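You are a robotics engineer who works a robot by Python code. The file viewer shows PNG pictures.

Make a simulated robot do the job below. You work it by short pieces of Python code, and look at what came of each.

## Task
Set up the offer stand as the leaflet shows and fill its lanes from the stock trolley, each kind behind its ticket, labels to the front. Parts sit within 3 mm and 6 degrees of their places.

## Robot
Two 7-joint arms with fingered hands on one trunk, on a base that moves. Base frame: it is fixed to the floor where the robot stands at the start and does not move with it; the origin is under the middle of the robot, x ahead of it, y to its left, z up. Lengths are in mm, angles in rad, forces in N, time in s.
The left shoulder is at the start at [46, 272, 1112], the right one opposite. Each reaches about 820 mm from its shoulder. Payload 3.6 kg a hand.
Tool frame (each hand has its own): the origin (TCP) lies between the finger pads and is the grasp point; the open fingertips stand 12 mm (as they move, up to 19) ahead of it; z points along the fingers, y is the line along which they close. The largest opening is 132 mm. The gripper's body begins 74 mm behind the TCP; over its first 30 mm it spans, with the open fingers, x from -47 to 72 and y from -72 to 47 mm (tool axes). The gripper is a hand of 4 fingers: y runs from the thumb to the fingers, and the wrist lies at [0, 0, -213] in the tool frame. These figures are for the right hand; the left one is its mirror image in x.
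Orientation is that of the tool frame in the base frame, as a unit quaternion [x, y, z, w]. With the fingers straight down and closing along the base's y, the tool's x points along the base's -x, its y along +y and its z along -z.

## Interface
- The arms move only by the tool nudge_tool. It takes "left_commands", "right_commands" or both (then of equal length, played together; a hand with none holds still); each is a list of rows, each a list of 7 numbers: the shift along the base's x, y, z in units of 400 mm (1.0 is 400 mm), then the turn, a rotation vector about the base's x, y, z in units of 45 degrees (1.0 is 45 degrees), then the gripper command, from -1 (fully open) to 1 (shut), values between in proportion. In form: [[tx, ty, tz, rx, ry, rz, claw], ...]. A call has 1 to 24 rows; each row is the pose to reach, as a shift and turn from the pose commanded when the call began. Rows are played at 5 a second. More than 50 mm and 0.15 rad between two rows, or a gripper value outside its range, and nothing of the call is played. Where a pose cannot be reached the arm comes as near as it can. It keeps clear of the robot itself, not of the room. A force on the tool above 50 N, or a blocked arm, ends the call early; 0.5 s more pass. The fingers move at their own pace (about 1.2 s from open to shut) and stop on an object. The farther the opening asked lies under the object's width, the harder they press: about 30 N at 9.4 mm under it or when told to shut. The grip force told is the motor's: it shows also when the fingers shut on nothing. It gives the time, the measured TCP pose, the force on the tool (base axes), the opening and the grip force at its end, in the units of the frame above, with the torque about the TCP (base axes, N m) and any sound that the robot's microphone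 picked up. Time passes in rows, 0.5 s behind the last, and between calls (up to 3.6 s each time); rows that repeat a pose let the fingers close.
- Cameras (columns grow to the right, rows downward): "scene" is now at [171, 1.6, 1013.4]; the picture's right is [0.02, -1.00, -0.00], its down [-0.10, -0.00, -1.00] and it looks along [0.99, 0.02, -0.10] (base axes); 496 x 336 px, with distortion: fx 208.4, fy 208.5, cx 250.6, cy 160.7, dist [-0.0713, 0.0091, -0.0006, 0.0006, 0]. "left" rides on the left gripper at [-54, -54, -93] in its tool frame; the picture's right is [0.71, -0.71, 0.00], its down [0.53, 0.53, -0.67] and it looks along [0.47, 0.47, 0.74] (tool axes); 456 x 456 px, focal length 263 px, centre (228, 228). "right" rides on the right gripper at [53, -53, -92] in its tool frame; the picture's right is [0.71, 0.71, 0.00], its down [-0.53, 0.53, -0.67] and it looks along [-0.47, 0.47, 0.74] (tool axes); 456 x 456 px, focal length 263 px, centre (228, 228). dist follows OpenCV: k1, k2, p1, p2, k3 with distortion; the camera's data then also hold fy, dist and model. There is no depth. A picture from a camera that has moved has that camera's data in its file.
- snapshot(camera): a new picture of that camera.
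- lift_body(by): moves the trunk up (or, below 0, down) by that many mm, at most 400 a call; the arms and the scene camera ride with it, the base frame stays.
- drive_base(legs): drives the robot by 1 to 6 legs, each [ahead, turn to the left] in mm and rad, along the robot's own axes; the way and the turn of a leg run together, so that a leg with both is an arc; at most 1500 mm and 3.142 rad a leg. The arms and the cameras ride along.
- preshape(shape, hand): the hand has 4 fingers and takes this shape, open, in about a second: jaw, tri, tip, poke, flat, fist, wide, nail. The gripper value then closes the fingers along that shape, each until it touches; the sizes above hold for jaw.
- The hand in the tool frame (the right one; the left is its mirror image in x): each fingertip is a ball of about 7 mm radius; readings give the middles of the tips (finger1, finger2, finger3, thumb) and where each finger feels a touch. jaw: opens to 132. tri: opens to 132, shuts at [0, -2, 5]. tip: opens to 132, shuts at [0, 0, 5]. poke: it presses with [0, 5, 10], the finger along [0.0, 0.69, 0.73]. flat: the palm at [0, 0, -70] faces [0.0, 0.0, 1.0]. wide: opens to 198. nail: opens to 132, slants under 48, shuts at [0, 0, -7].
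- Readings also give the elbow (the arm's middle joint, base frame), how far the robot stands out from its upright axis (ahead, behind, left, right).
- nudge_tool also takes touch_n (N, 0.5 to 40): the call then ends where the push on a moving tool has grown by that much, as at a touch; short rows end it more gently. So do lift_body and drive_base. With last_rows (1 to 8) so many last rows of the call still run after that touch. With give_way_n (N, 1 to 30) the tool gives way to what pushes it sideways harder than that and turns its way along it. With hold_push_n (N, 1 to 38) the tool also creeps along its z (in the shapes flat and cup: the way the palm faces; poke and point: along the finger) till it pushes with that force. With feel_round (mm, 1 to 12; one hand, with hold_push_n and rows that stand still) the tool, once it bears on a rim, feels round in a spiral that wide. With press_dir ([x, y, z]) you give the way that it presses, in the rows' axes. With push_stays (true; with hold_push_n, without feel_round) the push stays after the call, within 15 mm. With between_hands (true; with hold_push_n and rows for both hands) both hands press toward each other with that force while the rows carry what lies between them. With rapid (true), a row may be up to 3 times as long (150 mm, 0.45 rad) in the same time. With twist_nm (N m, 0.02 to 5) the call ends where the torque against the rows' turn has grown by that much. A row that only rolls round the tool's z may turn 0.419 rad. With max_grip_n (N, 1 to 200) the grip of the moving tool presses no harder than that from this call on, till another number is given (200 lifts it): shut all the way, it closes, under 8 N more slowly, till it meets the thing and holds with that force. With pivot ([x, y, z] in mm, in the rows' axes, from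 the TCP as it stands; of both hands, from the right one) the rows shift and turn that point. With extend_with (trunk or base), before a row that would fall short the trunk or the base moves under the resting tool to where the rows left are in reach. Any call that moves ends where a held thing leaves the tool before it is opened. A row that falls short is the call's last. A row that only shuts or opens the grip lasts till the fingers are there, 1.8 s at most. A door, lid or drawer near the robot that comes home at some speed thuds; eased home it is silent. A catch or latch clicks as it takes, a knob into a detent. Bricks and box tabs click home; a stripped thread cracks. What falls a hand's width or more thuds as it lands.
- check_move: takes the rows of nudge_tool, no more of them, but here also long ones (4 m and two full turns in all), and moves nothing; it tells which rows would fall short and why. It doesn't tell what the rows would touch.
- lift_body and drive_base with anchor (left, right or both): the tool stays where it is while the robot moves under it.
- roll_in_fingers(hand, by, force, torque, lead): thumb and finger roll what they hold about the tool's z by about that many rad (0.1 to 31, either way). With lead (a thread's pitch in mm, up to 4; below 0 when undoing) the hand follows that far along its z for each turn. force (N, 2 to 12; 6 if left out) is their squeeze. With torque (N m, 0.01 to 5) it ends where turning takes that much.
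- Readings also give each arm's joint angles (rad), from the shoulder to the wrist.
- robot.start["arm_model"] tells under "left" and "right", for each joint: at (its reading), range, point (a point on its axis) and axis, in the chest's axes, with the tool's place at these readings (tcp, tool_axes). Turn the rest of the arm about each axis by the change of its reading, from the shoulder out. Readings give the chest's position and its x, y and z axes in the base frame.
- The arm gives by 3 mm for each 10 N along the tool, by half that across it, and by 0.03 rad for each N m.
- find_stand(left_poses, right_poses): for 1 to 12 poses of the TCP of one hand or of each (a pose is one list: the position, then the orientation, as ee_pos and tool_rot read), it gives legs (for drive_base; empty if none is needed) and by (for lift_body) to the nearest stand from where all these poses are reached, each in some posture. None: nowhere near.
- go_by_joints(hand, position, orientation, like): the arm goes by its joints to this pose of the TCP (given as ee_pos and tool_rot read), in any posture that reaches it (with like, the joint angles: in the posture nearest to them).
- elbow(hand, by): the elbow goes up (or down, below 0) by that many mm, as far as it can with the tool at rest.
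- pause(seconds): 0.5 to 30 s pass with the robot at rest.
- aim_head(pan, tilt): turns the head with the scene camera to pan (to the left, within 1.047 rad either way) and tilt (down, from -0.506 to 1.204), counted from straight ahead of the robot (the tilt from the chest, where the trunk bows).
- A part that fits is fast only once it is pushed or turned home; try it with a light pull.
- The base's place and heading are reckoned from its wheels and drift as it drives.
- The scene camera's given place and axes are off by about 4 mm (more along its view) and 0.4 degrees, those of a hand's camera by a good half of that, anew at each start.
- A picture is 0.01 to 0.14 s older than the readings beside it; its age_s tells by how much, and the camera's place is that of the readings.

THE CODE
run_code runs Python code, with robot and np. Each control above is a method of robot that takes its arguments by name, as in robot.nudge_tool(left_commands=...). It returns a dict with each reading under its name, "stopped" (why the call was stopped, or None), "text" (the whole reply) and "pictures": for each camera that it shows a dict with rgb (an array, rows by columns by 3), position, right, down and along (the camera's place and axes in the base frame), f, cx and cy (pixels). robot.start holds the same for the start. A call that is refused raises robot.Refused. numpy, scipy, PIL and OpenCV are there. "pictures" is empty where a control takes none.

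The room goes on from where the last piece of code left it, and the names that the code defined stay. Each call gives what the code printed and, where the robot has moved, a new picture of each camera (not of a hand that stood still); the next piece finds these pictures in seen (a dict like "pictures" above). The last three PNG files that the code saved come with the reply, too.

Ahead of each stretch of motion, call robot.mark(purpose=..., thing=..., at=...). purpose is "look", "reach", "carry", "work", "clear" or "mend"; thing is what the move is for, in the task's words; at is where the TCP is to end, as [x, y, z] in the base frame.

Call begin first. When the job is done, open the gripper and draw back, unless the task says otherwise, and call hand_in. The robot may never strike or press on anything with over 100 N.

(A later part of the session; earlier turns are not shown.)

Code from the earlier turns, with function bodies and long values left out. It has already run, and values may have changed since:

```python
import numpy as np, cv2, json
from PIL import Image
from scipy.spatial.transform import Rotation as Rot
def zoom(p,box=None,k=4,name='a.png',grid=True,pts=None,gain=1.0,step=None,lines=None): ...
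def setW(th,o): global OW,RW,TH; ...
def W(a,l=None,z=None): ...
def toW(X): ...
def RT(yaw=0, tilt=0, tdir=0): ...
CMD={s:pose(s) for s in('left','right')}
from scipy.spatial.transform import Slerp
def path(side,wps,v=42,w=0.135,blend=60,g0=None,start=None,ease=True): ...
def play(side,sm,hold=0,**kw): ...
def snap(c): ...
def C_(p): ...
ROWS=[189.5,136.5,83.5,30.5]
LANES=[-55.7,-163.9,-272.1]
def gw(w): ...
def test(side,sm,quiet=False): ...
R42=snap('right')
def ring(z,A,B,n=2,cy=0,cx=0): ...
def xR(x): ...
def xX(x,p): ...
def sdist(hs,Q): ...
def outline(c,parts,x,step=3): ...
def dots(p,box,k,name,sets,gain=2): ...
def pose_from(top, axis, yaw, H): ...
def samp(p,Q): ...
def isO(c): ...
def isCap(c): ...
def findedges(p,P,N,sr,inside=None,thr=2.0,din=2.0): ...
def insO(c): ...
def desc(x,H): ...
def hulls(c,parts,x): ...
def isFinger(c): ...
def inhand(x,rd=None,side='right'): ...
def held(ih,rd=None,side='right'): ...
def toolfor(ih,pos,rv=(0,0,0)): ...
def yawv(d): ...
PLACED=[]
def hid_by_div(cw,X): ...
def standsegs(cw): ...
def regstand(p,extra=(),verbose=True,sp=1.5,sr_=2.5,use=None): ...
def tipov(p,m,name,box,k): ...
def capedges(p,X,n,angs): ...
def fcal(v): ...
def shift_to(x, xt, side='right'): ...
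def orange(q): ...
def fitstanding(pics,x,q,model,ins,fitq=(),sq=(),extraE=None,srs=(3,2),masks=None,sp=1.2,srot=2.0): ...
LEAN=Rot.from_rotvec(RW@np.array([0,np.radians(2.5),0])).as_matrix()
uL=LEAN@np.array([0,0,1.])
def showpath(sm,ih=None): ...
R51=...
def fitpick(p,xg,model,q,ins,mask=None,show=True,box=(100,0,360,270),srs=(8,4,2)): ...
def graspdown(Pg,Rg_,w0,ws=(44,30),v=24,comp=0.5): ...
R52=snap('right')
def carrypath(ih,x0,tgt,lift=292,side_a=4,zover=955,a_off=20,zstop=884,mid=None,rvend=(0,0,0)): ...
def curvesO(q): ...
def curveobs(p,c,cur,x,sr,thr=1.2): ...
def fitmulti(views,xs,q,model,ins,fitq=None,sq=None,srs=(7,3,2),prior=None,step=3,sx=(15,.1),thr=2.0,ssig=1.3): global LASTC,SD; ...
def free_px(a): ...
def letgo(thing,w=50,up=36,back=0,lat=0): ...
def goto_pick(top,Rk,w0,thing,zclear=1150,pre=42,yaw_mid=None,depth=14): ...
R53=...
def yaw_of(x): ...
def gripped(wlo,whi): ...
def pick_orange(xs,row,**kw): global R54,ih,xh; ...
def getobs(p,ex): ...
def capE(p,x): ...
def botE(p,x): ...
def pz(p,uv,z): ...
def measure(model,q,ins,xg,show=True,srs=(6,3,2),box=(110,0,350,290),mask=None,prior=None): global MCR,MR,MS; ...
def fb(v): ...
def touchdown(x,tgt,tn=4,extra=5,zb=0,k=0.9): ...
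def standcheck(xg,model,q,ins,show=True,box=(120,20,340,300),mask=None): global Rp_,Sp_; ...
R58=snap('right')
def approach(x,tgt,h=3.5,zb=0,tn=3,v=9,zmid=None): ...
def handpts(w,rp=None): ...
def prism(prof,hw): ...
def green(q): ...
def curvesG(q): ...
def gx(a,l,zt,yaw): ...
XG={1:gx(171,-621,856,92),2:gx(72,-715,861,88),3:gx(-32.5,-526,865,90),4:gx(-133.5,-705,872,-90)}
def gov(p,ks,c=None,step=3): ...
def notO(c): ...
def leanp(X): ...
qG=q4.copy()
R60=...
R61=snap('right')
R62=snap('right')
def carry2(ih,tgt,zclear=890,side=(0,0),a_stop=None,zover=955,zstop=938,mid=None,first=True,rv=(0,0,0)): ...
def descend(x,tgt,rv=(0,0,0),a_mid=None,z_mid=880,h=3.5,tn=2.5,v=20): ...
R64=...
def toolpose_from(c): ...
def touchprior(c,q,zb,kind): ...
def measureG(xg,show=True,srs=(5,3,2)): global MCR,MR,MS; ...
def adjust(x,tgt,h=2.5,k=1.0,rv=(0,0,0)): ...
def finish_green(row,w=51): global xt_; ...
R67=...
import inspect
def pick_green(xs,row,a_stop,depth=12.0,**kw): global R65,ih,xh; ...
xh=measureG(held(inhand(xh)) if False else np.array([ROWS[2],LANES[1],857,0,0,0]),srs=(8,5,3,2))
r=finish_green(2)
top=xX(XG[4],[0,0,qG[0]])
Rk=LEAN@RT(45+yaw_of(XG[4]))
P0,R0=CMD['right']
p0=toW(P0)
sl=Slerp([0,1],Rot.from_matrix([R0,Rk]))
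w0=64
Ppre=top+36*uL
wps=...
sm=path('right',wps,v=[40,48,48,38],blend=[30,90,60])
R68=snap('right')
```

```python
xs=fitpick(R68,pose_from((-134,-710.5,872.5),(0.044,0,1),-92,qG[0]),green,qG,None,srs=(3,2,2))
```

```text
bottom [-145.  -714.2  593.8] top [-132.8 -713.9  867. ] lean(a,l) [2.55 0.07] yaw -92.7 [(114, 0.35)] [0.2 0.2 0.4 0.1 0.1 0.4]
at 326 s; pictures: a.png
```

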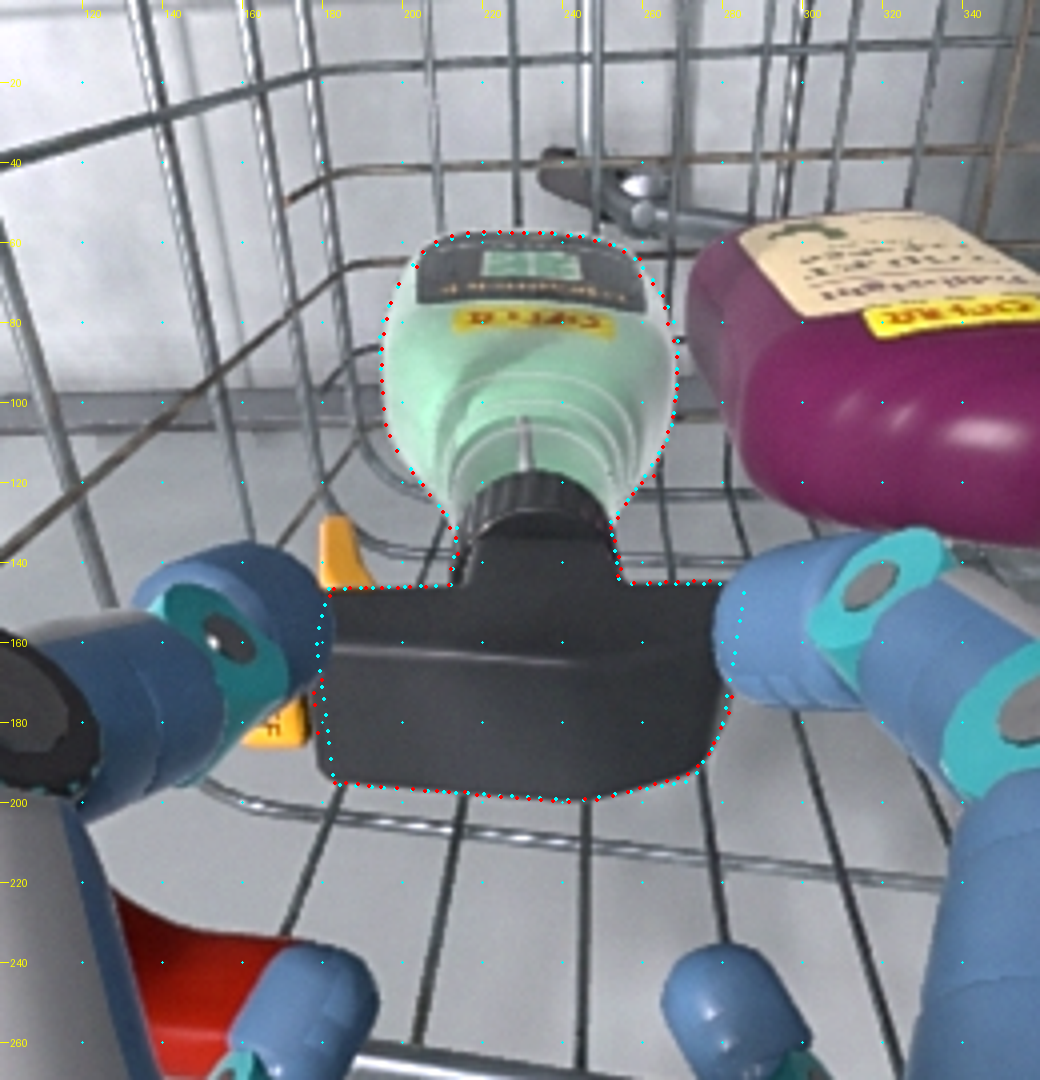

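```python
xs=pose_from((-133,-712.8,868.6),(0.044,0,1),-92.7,qG[0])
top=xX(xs,[0,0,qG[0]]);Rk=LEAN@RT(45+yaw_of(xs));Pg=top-12*uL
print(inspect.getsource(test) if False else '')
sm=path('right',[(Pg,Rk,1.),(Pg+200*uL,Rk,1.),(Pg+300*uL+RW@[10,10,0],Rk,1.),(W(-50,-560,1200),RT(45-55),1.),(W(10,-230,1210),RT(45-5),1.),(W(20,-164,1198),RT(45),1.)],v=45,blend=20)
showpath(sm);t=test('right',sm)
```

```text
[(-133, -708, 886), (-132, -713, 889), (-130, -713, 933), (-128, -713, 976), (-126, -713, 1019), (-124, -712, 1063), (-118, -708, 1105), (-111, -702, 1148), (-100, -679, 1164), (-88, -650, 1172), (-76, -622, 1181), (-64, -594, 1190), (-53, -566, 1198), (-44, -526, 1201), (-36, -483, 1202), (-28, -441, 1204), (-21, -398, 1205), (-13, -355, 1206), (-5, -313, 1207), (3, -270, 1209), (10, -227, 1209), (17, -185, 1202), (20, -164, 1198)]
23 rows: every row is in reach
at 326 s; pictures: scene
```

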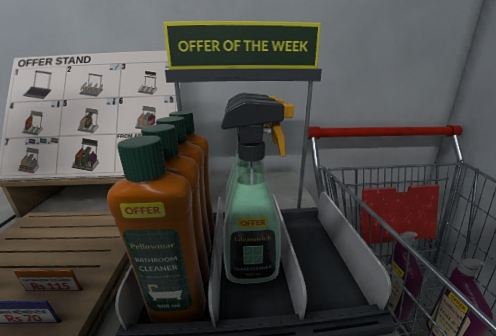

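```python
pick_green(xs,3,20,side=(0,0),mid=(-55,-560,945))
```

```text
right t 328.8 W [-131.88 -713.07  855.92] err [ 1.35  0.1  -0.69] rot [-0.001, -0.001, 0.008] F [ 0.03  0.73 -0.5 ] T [-0.05, -0.06, 0.0] w 43.9 gf 29.9 stop None
   q [1.094, 1.861, -2.089, 1.941, 1.548, -0.581, 1.049] elbow [-275.25 -719.71 1322.12]
   ! right_touch: [[22.4, 2.8, 7.0], [3.0, 22.7, 5.9], [-21.2, -3.2, 6.2], [-1.7, -23.3, 3.4]]
   ! right joints allow a turn about the tool's z of: [1.92, -4.014]
[[24.1, 0.2, 2.9], [0.0, 24.6, 3.0], [-24.2, -0.6, 3.0], [0.1, -25.8, 2.7]]
bottom [-145.1 -715.   596. ] top [-134.7 -714.3  869.2] lean(a,l) [2.17 0.14] yaw -93.3 [(115, 0.42)]
[ -2.65  -0.2  260.2 ]
[(-146, -715, 601), (-146, -715, 619), (-145, -715, 646), (-143, -715, 676), (-141, -715, 715), (-140, -715, 754), (-138, -715, 793), (-136, -715, 833), (-135, -715, 872), (-125, -697, 897), (-109, -667, 907), (-94, -636, 918), (-78, -606, 929), (-63, -574, 938), (-52, -540, 944), (-45, -504, 946), (-38, -467, 947), (-31, -431, 947), (-25, -394, 948), (-18, -357, 948), (-12, -321, 949), (-5, -284, 950), (2, -248, 950), (9, -211, 950), (13, -191, 946), (18, -173, 941), (20, -164, 938)]
27 rows: every row is in reach
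right t 336.0 W [  18.16 -162.73 1196.72] err [-0.36 -2.12 -1.47] rot [0.004, 0.004, 0.002] F [-1.61  0.22 -5.6 ] T [0.06, 0.0, -0.01] w 43.6 gf 30.0 stop None
   q [1.89, 0.623, -1.229, 1.785, 1.976, -1.62, 0.78] elbow [  -3.98 -449.84 1384.22]
   ! right_touch: [[22.0, 3.3, 7.2], [3.4, 22.8, 7.5], [-21.1, -1.9, 3.9], [-1.9, -21.9, 3.3]]
   ! right joints allow a turn about the tool's z of: [2.793, -3.84]
right reg [-0.4  0.6  0.2 -0.8  0.  -1.3] {'D3': (9, 0.1), 'Fin': (19, 0.09)}
bottom [  17.3 -165.9  936.5] top [  19.9 -161.9 1209.9] lean(a,l) [0.54 0.86] yaw -0.7 [(109, 0.37)] tool [  19.49 -161.56 1196.73]
at 336 s; pictures: scene, right, a.png
```

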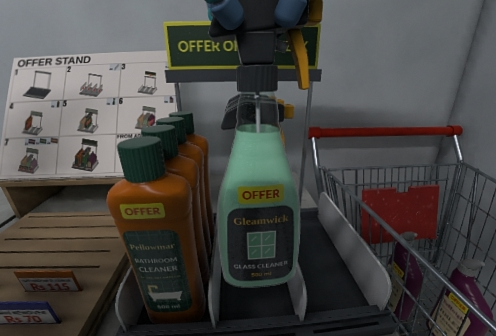

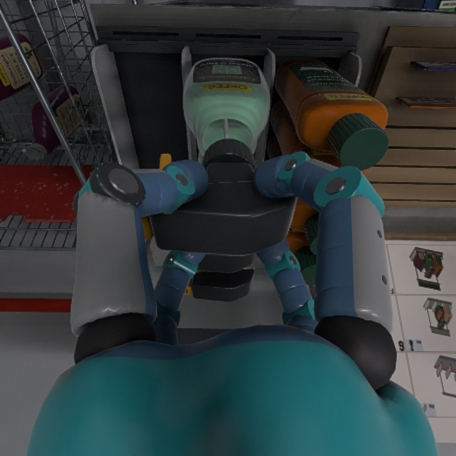

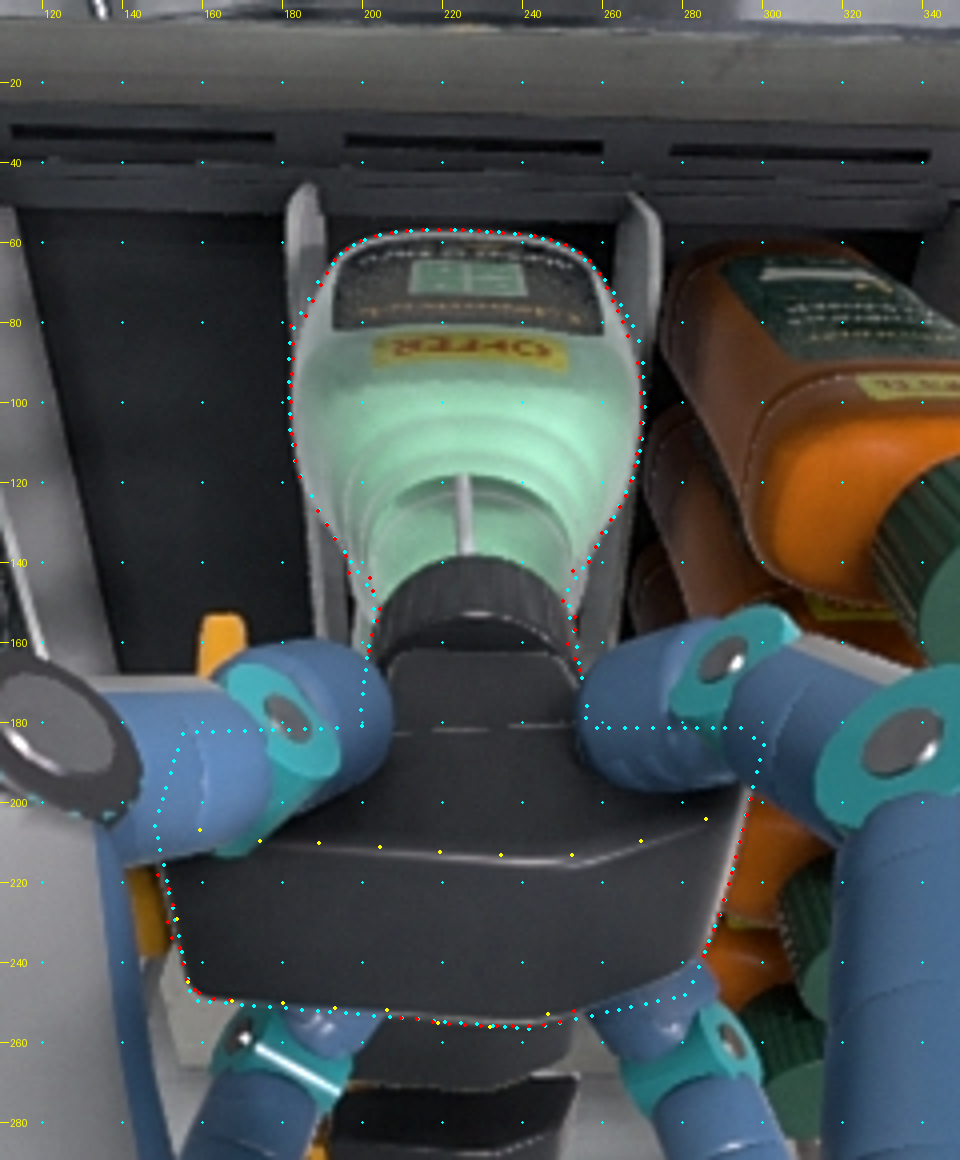

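```python
print(qG.round(1))
descend(xh,(ROWS[3],LANES[1]),a_mid=ROWS[3]-0.5,z_mid=878)
xh=measureG(np.array([ROWS[3],LANES[1],857,0,0,0]),srs=(8,5,3,2))
```

```text
[273.4  43.7  24.5   2.9  41.3  22.3  72.3  30.1  21.   16.8  12.8]
right t 337.3 W [  28.66 -163.78 1138.72] err [-0.09 -1.31 -0.99] rot [-0.002, 0.006, 0.001] F [-0.35  0.22 -5.5 ] T [0.06, -0.01, -0.05] w 43.4 gf 29.9 stop None
   q [1.789, 0.614, -1.292, 1.848, 1.854, -1.532, 0.789] elbow [   7.63 -455.16 1356.52]
   ! right_touch: [[21.9, 2.9, 7.1], [3.1, 22.4, 6.8], [-20.7, -1.6, 4.5], [-1.9, -21.9, 3.0]]
   ! right joints allow a turn about the tool's z of: [2.967, -3.84]
right t 338.9 W [  28.5  -163.94 1119.62] err [-0.75 -1.47  0.91] rot [-0.002, 0.006, 0.001] F [-0.25  0.19 -5.  ] T [0.01, 0.02, -0.02] w 43.2 gf 30.0 stop None
   q [1.759, 0.602, -1.316, 1.864, 1.813, -1.506, 0.799] elbow [  10.35 -453.32 1346.02]
   ! right_touch: [[21.7, 2.6, 6.9], [2.5, 23.1, 7.1], [-21.1, -1.8, 3.5], [-2.2, -23.0, 2.7]]
   ! right joints allow a turn about the tool's z of: [2.269, -3.84]
right reg [-0.  -0.2 -0.2  0.3 -0.1  0.1] {'D3': (8, -0.0), 'Fin': (16, 0.03)}
bottom [  28.5 -166.5  859.4] top [  27.6 -164.7 1132.8] lean(a,l) [-0.19  0.38] yaw 0.3 [(110, 0.48)] tool [  27.46 -164.2  1119.64]
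at 339 s; pictures: scene, right, a.png
```

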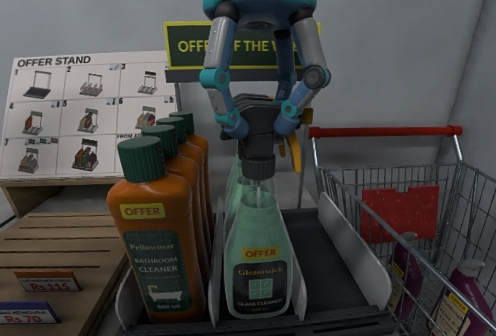

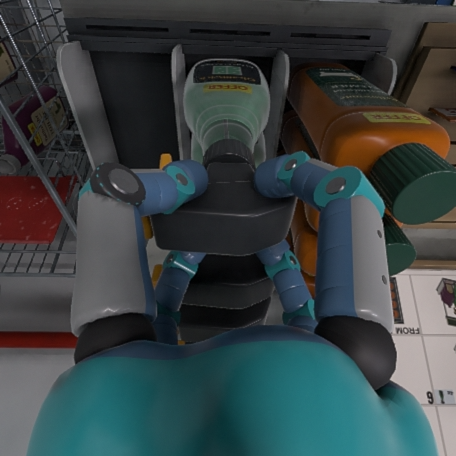

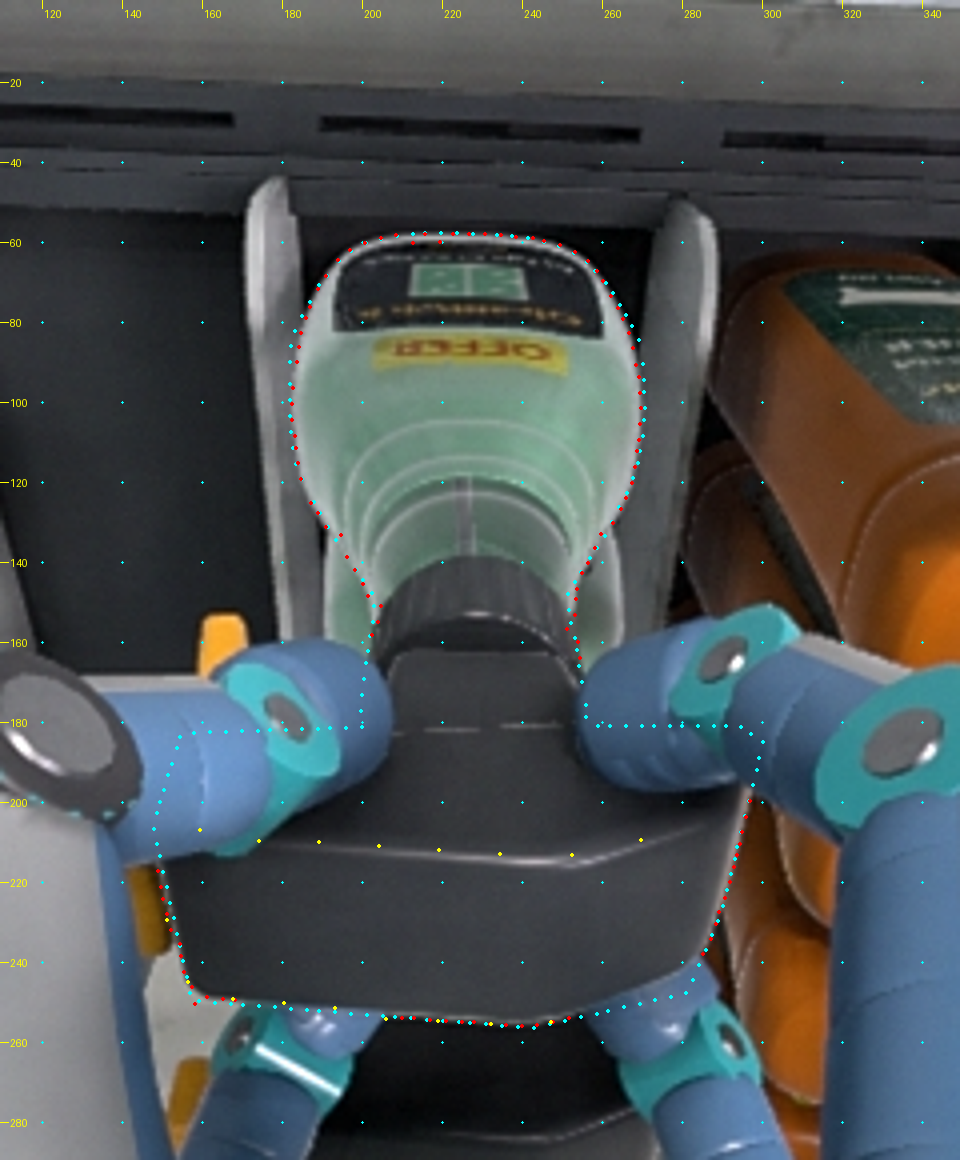

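```python
ih=inhand(xh)
r=finish_green(3);print(r)
```

```text
right t 340.6 W [  31.18 -159.99 1114.92] err [0. 0. 0.] rot [0.0, 0.0, 0.0] F [-0.32 -0.32 -3.1 ] T [0.03, 0.01, -0.02] w 43.2 gf 29.8 stop stopped in row 6 (right hand): the force on the tool changed by as much as was asked; the commanded pose now lies on the row's line, as far along as the tool got
   q [1.752, 0.588, -1.321, 1.847, 1.803, -1.503, 0.794] elbow [  12.78 -450.76 1345.22]
   ! right_touch: [[22.1, 3.5, 6.5], [3.1, 22.7, 6.7], [-20.4, -2.4, 4.6], [-1.9, -22.2, 2.8]]
   ! right joints allow a turn about the tool's z of: [2.269, -3.84]
   ! stopped in row 6 (right hand): the force on the tool changed by as much as was asked; the commanded pose now lies on the row's line, as far along as the tool got
right reg [ 0.1 -0.7 -0.3  0.7 -0.1  0.5] {'D2': (1, 0.39), 'D3': (8, -0.11), 'Fin': (15, 0.02)}
bottom [  30.9 -162.3  856.1] top [  30.1 -161.4 1129.5] lean(a,l) [-0.19  0.18] yaw -0.2 [(115, 0.32)] tool [  30.17 -160.83 1116.24]
right t 343.4 W [  33.2  -160.23 1150.12] err [ 2.02 -0.25 -0.8 ] rot [-0.002, -0.003, -0.002] F [ 0.   -0.32 -0.4 ] T [-0.01, -0.03, -0.03] w 51.4 gf 0.0 stop None
   q [1.801, 0.6, -1.272, 1.806, 1.866, -1.56, 0.77] elbow [   6.89 -450.07 1357.22]
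   ! right joints allow a turn about the tool's z of: [2.967, -3.84]
right reg [-0.  -0.4 -0.3  0.5  0.3 -0.5] {'D3': (9, 0.01), 'Fin': (16, 0.0)}
STANDING bottom [  31.6 -162.9  853.1] top [  32.3 -163.  1126.5] lean(a,l) [ 0.14 -0.02] yaw 1.5 [(116, 0.51)]
[  31.63 -162.88  853.5     0.      0.      0.03]
at 343 s; pictures: scene, right, b.png
```

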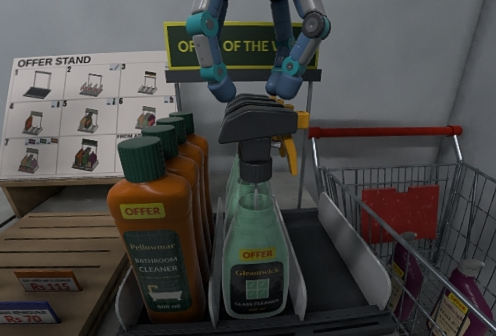

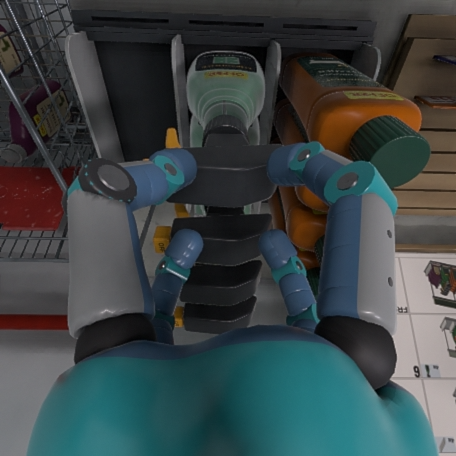

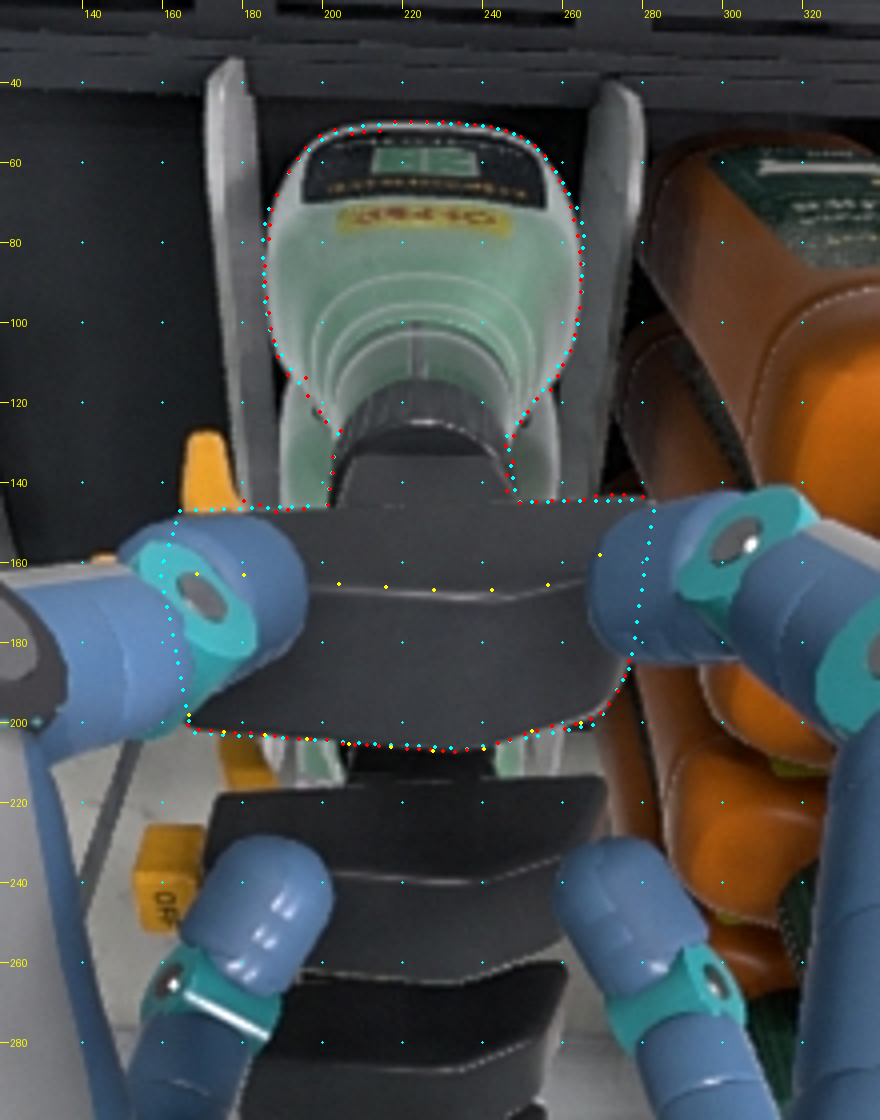

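```python
PLACED.append((green(qG),r))
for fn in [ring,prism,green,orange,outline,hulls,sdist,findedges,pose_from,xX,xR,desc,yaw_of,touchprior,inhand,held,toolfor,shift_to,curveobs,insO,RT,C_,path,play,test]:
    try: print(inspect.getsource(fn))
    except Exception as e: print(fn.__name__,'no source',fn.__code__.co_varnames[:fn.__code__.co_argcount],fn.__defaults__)
ims=[R42,R51,R52,R53,R58,R60,R61,R62,R64]
M=np.vstack([np.hstack([np.clip(p['rgb']*1.5,0,255).astype(np.uint8) for p in ims[i:i+3]]) for i in (0,3,6)])
Image.fromarray(M).save('a.png')
```

```text
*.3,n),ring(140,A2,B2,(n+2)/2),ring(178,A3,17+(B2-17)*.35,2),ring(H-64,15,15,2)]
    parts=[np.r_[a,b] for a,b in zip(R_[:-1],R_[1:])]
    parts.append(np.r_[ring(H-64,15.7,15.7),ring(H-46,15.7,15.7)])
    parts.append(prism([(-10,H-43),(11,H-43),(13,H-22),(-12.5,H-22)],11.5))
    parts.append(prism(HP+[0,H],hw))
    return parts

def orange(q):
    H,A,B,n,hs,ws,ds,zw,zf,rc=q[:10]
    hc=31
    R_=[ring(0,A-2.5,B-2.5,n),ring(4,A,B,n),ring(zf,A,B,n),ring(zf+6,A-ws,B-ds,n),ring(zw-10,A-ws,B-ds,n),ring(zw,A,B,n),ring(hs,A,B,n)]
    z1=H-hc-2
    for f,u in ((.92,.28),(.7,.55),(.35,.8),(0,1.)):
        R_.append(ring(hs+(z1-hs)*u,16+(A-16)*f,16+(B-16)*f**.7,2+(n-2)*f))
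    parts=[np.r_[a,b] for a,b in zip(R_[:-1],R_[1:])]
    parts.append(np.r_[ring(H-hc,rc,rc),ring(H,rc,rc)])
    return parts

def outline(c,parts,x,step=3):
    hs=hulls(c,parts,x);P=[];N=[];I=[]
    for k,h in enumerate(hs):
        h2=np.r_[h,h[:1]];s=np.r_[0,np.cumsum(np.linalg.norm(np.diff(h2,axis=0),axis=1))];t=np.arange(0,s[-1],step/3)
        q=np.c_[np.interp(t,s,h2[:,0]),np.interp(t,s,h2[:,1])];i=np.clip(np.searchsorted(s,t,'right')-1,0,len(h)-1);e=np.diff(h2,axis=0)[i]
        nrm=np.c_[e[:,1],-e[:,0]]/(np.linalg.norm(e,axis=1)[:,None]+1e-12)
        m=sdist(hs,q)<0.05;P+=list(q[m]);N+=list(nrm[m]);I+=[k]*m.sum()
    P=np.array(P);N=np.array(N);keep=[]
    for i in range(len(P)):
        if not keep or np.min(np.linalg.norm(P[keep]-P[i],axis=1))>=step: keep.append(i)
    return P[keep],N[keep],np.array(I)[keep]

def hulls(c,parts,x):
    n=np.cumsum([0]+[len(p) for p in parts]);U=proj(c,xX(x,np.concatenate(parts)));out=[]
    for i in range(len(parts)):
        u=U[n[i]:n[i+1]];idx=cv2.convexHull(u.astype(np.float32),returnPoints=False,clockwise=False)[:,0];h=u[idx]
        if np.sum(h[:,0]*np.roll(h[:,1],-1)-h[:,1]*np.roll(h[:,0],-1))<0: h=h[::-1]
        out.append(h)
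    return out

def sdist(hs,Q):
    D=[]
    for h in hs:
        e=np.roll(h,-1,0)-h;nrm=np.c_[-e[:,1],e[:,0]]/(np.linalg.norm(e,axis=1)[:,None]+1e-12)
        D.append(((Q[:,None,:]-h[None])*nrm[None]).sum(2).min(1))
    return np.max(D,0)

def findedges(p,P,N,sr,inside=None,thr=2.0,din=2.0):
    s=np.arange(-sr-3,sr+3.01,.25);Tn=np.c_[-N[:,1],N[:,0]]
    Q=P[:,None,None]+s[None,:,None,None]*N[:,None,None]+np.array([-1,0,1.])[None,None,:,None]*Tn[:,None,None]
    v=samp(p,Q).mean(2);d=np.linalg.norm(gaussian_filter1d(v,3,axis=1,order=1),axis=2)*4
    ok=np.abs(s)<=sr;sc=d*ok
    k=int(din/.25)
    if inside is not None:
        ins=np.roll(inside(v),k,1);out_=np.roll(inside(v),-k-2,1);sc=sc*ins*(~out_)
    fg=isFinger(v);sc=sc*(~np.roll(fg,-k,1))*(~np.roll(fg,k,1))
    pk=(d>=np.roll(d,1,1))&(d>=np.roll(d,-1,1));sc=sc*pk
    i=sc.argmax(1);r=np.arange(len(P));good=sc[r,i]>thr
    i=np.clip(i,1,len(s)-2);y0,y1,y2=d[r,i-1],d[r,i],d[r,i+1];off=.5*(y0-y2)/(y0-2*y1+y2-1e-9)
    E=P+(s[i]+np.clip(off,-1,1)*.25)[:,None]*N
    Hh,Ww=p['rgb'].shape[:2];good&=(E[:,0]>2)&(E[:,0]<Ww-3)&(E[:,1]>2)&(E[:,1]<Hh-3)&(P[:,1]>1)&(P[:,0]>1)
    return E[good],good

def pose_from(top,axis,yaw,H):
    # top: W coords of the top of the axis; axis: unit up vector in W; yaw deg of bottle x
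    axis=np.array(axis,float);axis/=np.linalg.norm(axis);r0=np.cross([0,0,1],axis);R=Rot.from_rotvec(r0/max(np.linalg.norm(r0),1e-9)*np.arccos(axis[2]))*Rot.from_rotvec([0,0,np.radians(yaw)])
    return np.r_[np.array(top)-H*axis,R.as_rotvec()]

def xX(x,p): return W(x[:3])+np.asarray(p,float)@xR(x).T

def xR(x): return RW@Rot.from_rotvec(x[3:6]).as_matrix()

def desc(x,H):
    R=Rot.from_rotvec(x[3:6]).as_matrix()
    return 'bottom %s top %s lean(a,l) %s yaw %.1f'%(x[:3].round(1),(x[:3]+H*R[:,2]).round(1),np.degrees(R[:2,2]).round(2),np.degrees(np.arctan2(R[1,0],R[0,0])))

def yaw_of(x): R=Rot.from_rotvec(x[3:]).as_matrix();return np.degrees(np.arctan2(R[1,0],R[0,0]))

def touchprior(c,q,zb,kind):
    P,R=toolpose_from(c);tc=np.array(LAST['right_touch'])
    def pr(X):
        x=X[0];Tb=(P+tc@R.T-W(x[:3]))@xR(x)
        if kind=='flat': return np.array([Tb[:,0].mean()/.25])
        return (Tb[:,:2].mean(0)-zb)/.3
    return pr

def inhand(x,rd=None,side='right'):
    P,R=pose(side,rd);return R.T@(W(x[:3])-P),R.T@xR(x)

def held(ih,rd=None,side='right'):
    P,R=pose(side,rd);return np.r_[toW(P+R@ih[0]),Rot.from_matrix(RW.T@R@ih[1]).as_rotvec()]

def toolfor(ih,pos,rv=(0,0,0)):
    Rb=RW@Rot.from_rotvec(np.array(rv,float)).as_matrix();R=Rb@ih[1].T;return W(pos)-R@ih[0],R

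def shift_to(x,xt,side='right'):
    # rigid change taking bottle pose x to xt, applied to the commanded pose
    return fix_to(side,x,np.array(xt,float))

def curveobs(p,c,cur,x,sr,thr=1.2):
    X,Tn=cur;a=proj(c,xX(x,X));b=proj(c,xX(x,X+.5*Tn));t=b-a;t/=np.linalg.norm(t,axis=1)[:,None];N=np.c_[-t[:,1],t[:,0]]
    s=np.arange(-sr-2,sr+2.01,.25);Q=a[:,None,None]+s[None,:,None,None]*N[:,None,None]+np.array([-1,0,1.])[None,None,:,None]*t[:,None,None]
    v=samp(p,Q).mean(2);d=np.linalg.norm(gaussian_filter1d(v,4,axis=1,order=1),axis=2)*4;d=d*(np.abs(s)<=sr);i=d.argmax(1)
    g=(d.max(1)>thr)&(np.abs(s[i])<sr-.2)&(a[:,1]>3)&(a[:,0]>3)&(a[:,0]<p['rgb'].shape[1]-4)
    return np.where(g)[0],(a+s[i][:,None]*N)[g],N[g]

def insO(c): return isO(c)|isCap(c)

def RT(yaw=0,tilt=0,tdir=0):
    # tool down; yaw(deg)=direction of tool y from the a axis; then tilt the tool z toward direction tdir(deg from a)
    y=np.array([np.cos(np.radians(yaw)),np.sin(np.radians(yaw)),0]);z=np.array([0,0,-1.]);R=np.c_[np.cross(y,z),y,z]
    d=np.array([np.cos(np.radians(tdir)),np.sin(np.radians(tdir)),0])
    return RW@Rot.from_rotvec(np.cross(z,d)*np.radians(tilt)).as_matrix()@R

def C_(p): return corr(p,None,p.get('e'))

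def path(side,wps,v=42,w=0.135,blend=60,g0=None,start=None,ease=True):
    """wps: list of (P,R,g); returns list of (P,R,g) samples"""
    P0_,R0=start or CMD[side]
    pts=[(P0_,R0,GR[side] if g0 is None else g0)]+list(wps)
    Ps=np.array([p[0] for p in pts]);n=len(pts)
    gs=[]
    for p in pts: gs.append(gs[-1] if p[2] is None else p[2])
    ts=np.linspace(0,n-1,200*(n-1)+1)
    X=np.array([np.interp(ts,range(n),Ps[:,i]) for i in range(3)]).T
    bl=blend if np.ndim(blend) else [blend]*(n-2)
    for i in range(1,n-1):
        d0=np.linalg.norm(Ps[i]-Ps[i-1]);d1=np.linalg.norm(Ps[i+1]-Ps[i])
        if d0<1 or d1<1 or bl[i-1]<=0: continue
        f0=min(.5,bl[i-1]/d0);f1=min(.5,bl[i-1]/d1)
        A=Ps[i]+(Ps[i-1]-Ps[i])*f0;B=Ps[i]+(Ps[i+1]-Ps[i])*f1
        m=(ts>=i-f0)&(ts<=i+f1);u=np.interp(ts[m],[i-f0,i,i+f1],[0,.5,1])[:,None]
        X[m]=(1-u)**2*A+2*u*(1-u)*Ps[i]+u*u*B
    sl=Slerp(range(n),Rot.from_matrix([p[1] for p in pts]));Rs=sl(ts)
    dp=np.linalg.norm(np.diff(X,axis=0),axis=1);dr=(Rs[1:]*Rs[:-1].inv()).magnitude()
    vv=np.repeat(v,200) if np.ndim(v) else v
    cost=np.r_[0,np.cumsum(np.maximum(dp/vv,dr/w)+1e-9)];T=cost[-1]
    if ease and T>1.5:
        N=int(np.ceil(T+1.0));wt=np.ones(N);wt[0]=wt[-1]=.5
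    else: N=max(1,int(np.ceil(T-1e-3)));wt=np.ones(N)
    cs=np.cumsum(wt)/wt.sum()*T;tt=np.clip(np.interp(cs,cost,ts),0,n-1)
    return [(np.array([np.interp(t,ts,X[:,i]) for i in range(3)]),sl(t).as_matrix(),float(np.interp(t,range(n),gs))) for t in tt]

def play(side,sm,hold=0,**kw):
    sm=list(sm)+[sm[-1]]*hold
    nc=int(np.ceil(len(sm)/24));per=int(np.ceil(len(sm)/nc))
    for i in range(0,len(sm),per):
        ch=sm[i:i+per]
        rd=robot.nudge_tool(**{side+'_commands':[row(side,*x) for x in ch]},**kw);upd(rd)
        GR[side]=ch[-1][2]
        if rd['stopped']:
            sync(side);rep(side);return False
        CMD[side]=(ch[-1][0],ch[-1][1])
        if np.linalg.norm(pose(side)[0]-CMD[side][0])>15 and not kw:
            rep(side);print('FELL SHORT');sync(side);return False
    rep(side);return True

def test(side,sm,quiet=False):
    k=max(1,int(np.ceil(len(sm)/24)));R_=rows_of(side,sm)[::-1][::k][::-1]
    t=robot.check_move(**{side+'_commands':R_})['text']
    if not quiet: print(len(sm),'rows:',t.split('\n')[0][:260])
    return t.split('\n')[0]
at 343 s; pictures: a.png
```

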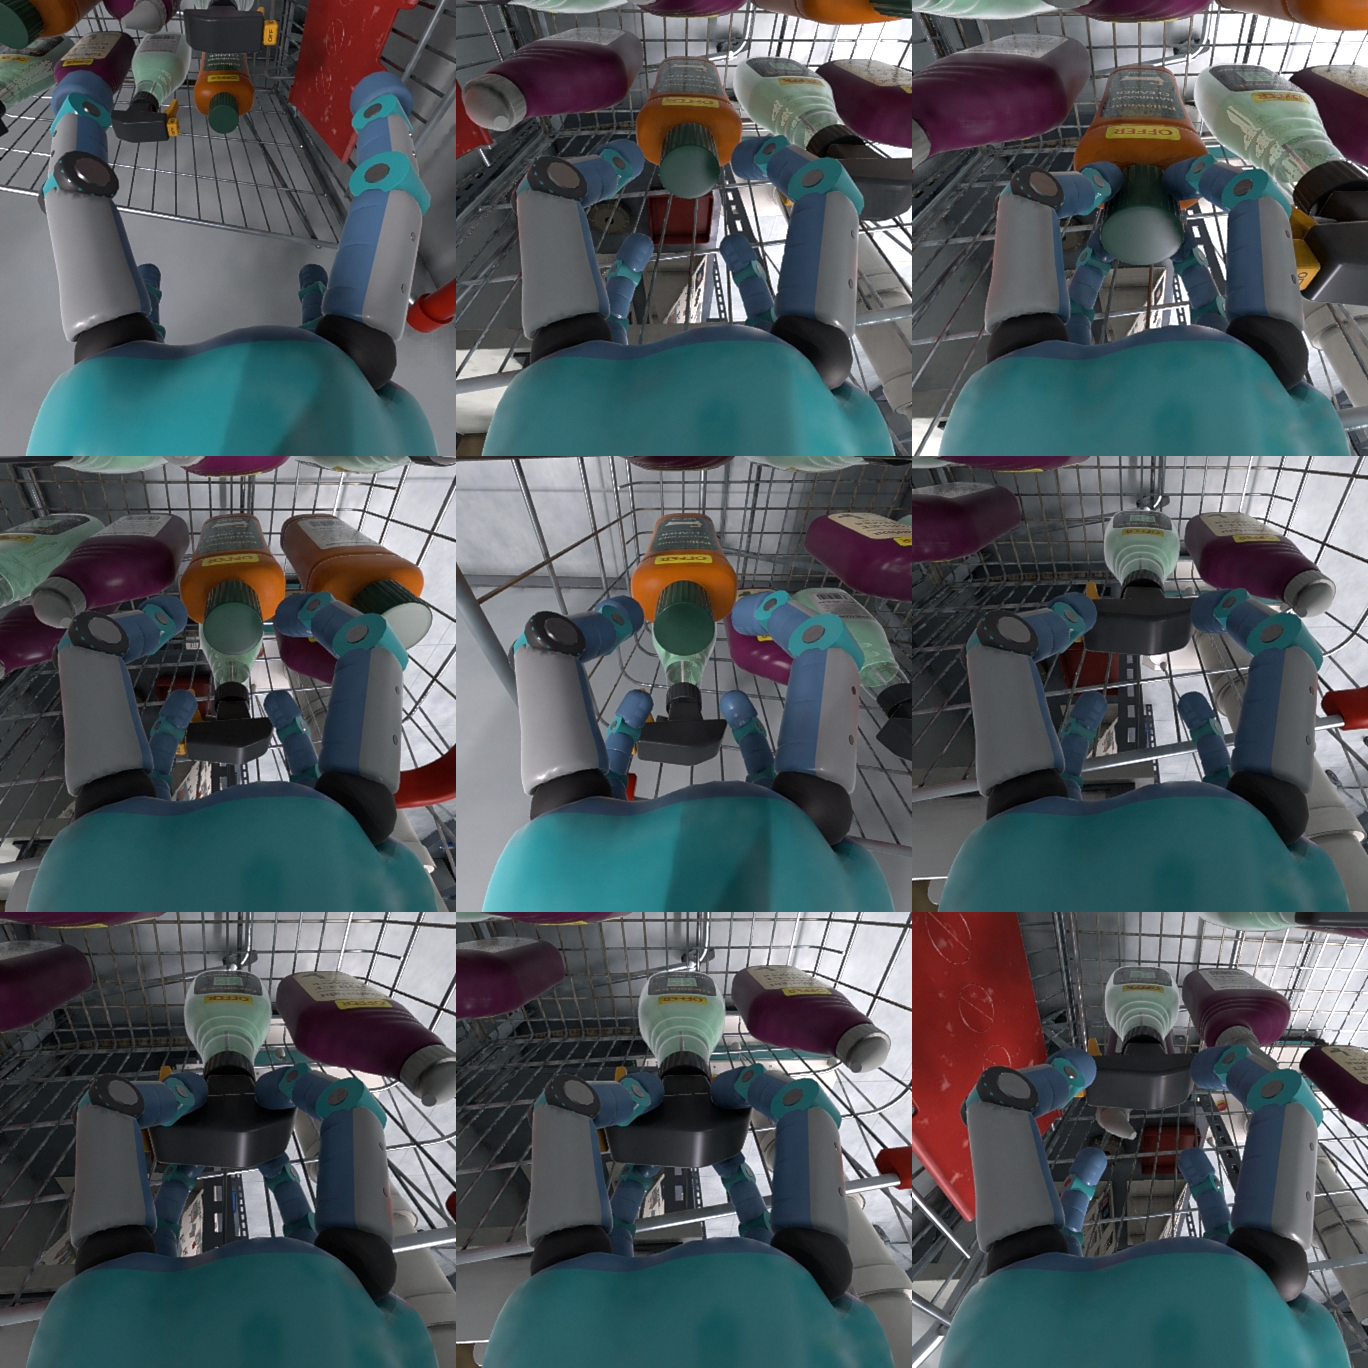

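```python
pics={k:v for k,v in globals().items() if isinstance(v,dict) and 'rgb' in v and 'position' in v}
for k,v in pics.items():
    if v.get('cam')=='scene' or k[0]=='R' and k[1:].isdigit() and int(k[1:])>40: print(k,v.get('cam'),toW(np.array(v['position'])).round(),(RW.T@np.array(v['along'])).round(2),end=' | ')
def tile(items,k,name,gain=1.6,cols=2):
    ims=[]
    for p,b in items:
        zoom(p,b,k,'t.png',gain=gain);ims.append(Image.open('t.png').copy())
    w=max(i.width for i in ims);h=max(i.height for i in ims);I=Image.new('RGB',(w*cols,h*((len(ims)+cols-1)//cols)))
    for j,i in enumerate(ims): I.paste(i,((j%cols)*w,(j//cols)*h))
    I.save(name)
tile([(R51,(0,10,200,150)),(R58,(10,50,210,190)),(R62,(260,40,456,180)),(R68,(256,40,456,180)),(R67,(110,150,310,290)),(R67,(256,40,456,180))],4,'a.png',gain=2)
import os;os.remove('t.png')
```

```text
p scene [-160. -142. 1156.] [ 0.92 -0.08 -0.37] | S scene [-184. -282. 1195.] [ 0.44 -0.49 -0.75] | P2 scene [-191. -223. 1224.] [ 0.82  0.01 -0.57] | P3 scene [-191. -224. 1113.] [ 0.83  0.01 -0.56] | S2 scene [-190. -224. 1113.] [ 0.82  0.01 -0.57] | S2b scene [-190. -224. 1113.] [ 0.82  0.01 -0.57] | S5 scene [-190. -224. 1113.] [ 0.82  0.01 -0.57] | cs scene [-145. -143. 1155.] [ 0.91 -0.07 -0.41] | S6 scene [-190. -224. 1113.] [ 0.82  0.01 -0.57] | S7 scene [-191. -224. 1113.] [ 0.82  0.01 -0.57] | S8 scene [-191. -224. 1113.] [ 0.83  0.01 -0.56] | S9 scene [-191. -224. 1113.] [ 0.83  0.01 -0.56] | S10 scene [-190. -224. 1113.] [ 0.82  0.01 -0.57] | S12 scene [-190. -224. 1113.] [ 0.82  0.01 -0.57] | S13 scene [-190. -224. 1113.] [ 0.82  0.01 -0.57] | S16 scene [-190. -224. 1114.] [ 0.82  0.01 -0.57] | S17 scene [-190. -224. 1112.] [ 0.82  0.01 -0.57] | S18 scene [-190. -224. 1112.] [ 0.82  0.01 -0.57] | S19 scene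 [-191. -224. 1112.] [ 0.83  0.01 -0.56] | S20 scene [-190. -224. 1112.] [ 0.82  0.01 -0.57] | S21 scene [-190. -224. 1112.] [ 0.82  0.01 -0.57] | S22 scene [-148. -223. 1114.] [ 0.83  0.01 -0.56] | S24 scene [-147. -223. 1114.] [ 0.82  0.01 -0.57] | S25 scene [-147. -223. 1114.] [ 0.82  0.01 -0.57] | S30 scene [-148. -223. 1114.] [ 0.82  0.01 -0.56] | S35 scene [-147. -223. 1216.] [ 0.82  0.01 -0.57] | S36 scene [-148. -223. 1216.] [ 0.82  0.01 -0.57] | S37 scene [-148. -223. 1216.] [ 0.82  0.01 -0.57] | S38 scene [-148. -223. 1216.] [ 0.83  0.01 -0.56] | S39 scene [-148. -223. 1216.] [ 0.82  0.01 -0.57] | S40 scene [-184. -282. 1195.] [ 0.44 -0.49 -0.75] | s9 scene [-147. -223. 1213.] [ 0.82  0.02 -0.57] | P1c scene [-486.  427. 1226.] [ 0.52 -0.68 -0.53] | Sc scene [-184. -283. 1192.] [ 0.44 -0.48 -0.75] | P2c scene [-189. -223. 1221.] [ 0.82  0.02 -0.57] | P3c scene [-190. -223. 1111.] [ 0.82  0.02 -0.57] | S41 scene [-202. -193. 1114.] [ 0.43 -0.5  -0.75] | R41 right [   1. -511. 1456.] [ 0.47  0.47 -0.74] | Sn scene [-187. -280. 1192.] [ 0.44 -0.48 -0.75] | P2n scene [-191. -220. 1221.] [ 0.82  0.02 -0.57] | P3n scene [-191. -220. 1111.] [ 0.82  0.02 -0.57] | S41c scene [-202. -194. 1111.] [ 0.43 -0.49 -0.75] | R42 right [ 185. -549. 1119.] [-0.03 -0.79 -0.61] | R43 right [ 172. -611.  950.] [-0.03 -0.79 -0.62] | S43 scene [-202. -193. 1115.] [ 0.43 -0.5  -0.75] | R44 right [ 173. -620.  897.] [-0.03 -0.79 -0.62] | R45 right [ 170. -619.  896.] [-0.03 -0.79 -0.62] | R46 right [ 186. -620. 1197.] [-0.03 -0.79 -0.62] | R47 right [ 186. -621. 1197.] [-0.03 -0.79 -0.62] | S47 scene [-202. -194. 1116.] [ 0.43 -0.5  -0.75] | R48 right [  93.  -53. 1208.] [ 0.72 -0.02 -0.69] | S48 scene [-160. -142. 1156.] [ 0.92 -0.08 -0.37] | MS scene [-160. -142. 1155.] [ 0.92 -0.08 -0.37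] | MCS scene [-159. -141. 1154.] [ 0.92 -0.07 -0.37] | R50 right [  88.  -58. 1216.] [ 0.71 -0.01 -0.7 ] | S50 scene [-160. -142. 1156.] [ 0.92 -0.08 -0.37] | R51 right [  74. -603.  966.] [-0.03  0.67 -0.74] | R52 right [  67. -601.  911.] [-0.02  0.67 -0.74] | Sp_ scene [-160. -142. 1155.] [ 0.92 -0.08 -0.37] | R53 right [ -27. -696.  973.] [-0.02  0.67 -0.74] | R54 right [-134. -547.  914.] [-0.01 -0.67 -0.74] | R55 right [ -14.  -57. 1200.] [ 0.67 -0.01 -0.74] | S55 scene [-160. -142. 1156.] [ 0.92 -0.08 -0.37] | S53b scene [-160. -142. 1154.] [ 0.92 -0.08 -0.37] | R56 right [   6.  -54. 1179.] [ 0.67 -0.01 -0.75] | R57 right [   1.  -56. 1212.] [ 0.67 -0.01 -0.74] | R58 right [-127. -543.  975.] [-0.03 -0.67 -0.74] | R59 right [ -48.  -56. 1211.] [ 0.67  0.   -0.74] | cS scene [-158. -142. 1154.] [ 0.92 -0.08 -0.38] | R60 right [ -27. -601.  990.] [-0.04  0.67 -0.75] | R61 right [ -29. -600.  944.] [-0.04  0.67 -0.75] | R62 right [ -24. -599.  984.] [-0.03  0.67 -0.74] | R63 right [  93. -164. 1243.] [ 0.69  0.   -0.72] | R64 right [ 176. -696.  985.] [-0.05  0.67 -0.74] | R65 right [-126. -639.  949.] [-0.06 -0.67 -0.74] | R66 right [  59. -164. 1249.] [ 0.69  0.01 -0.73] | R67 right [  73. -788.  989.] [-0.    0.67 -0.74] | R68 right [-127. -630. 1001.] [-0.06 -0.67 -0.74] |
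at 343 s; pictures: a.png
```

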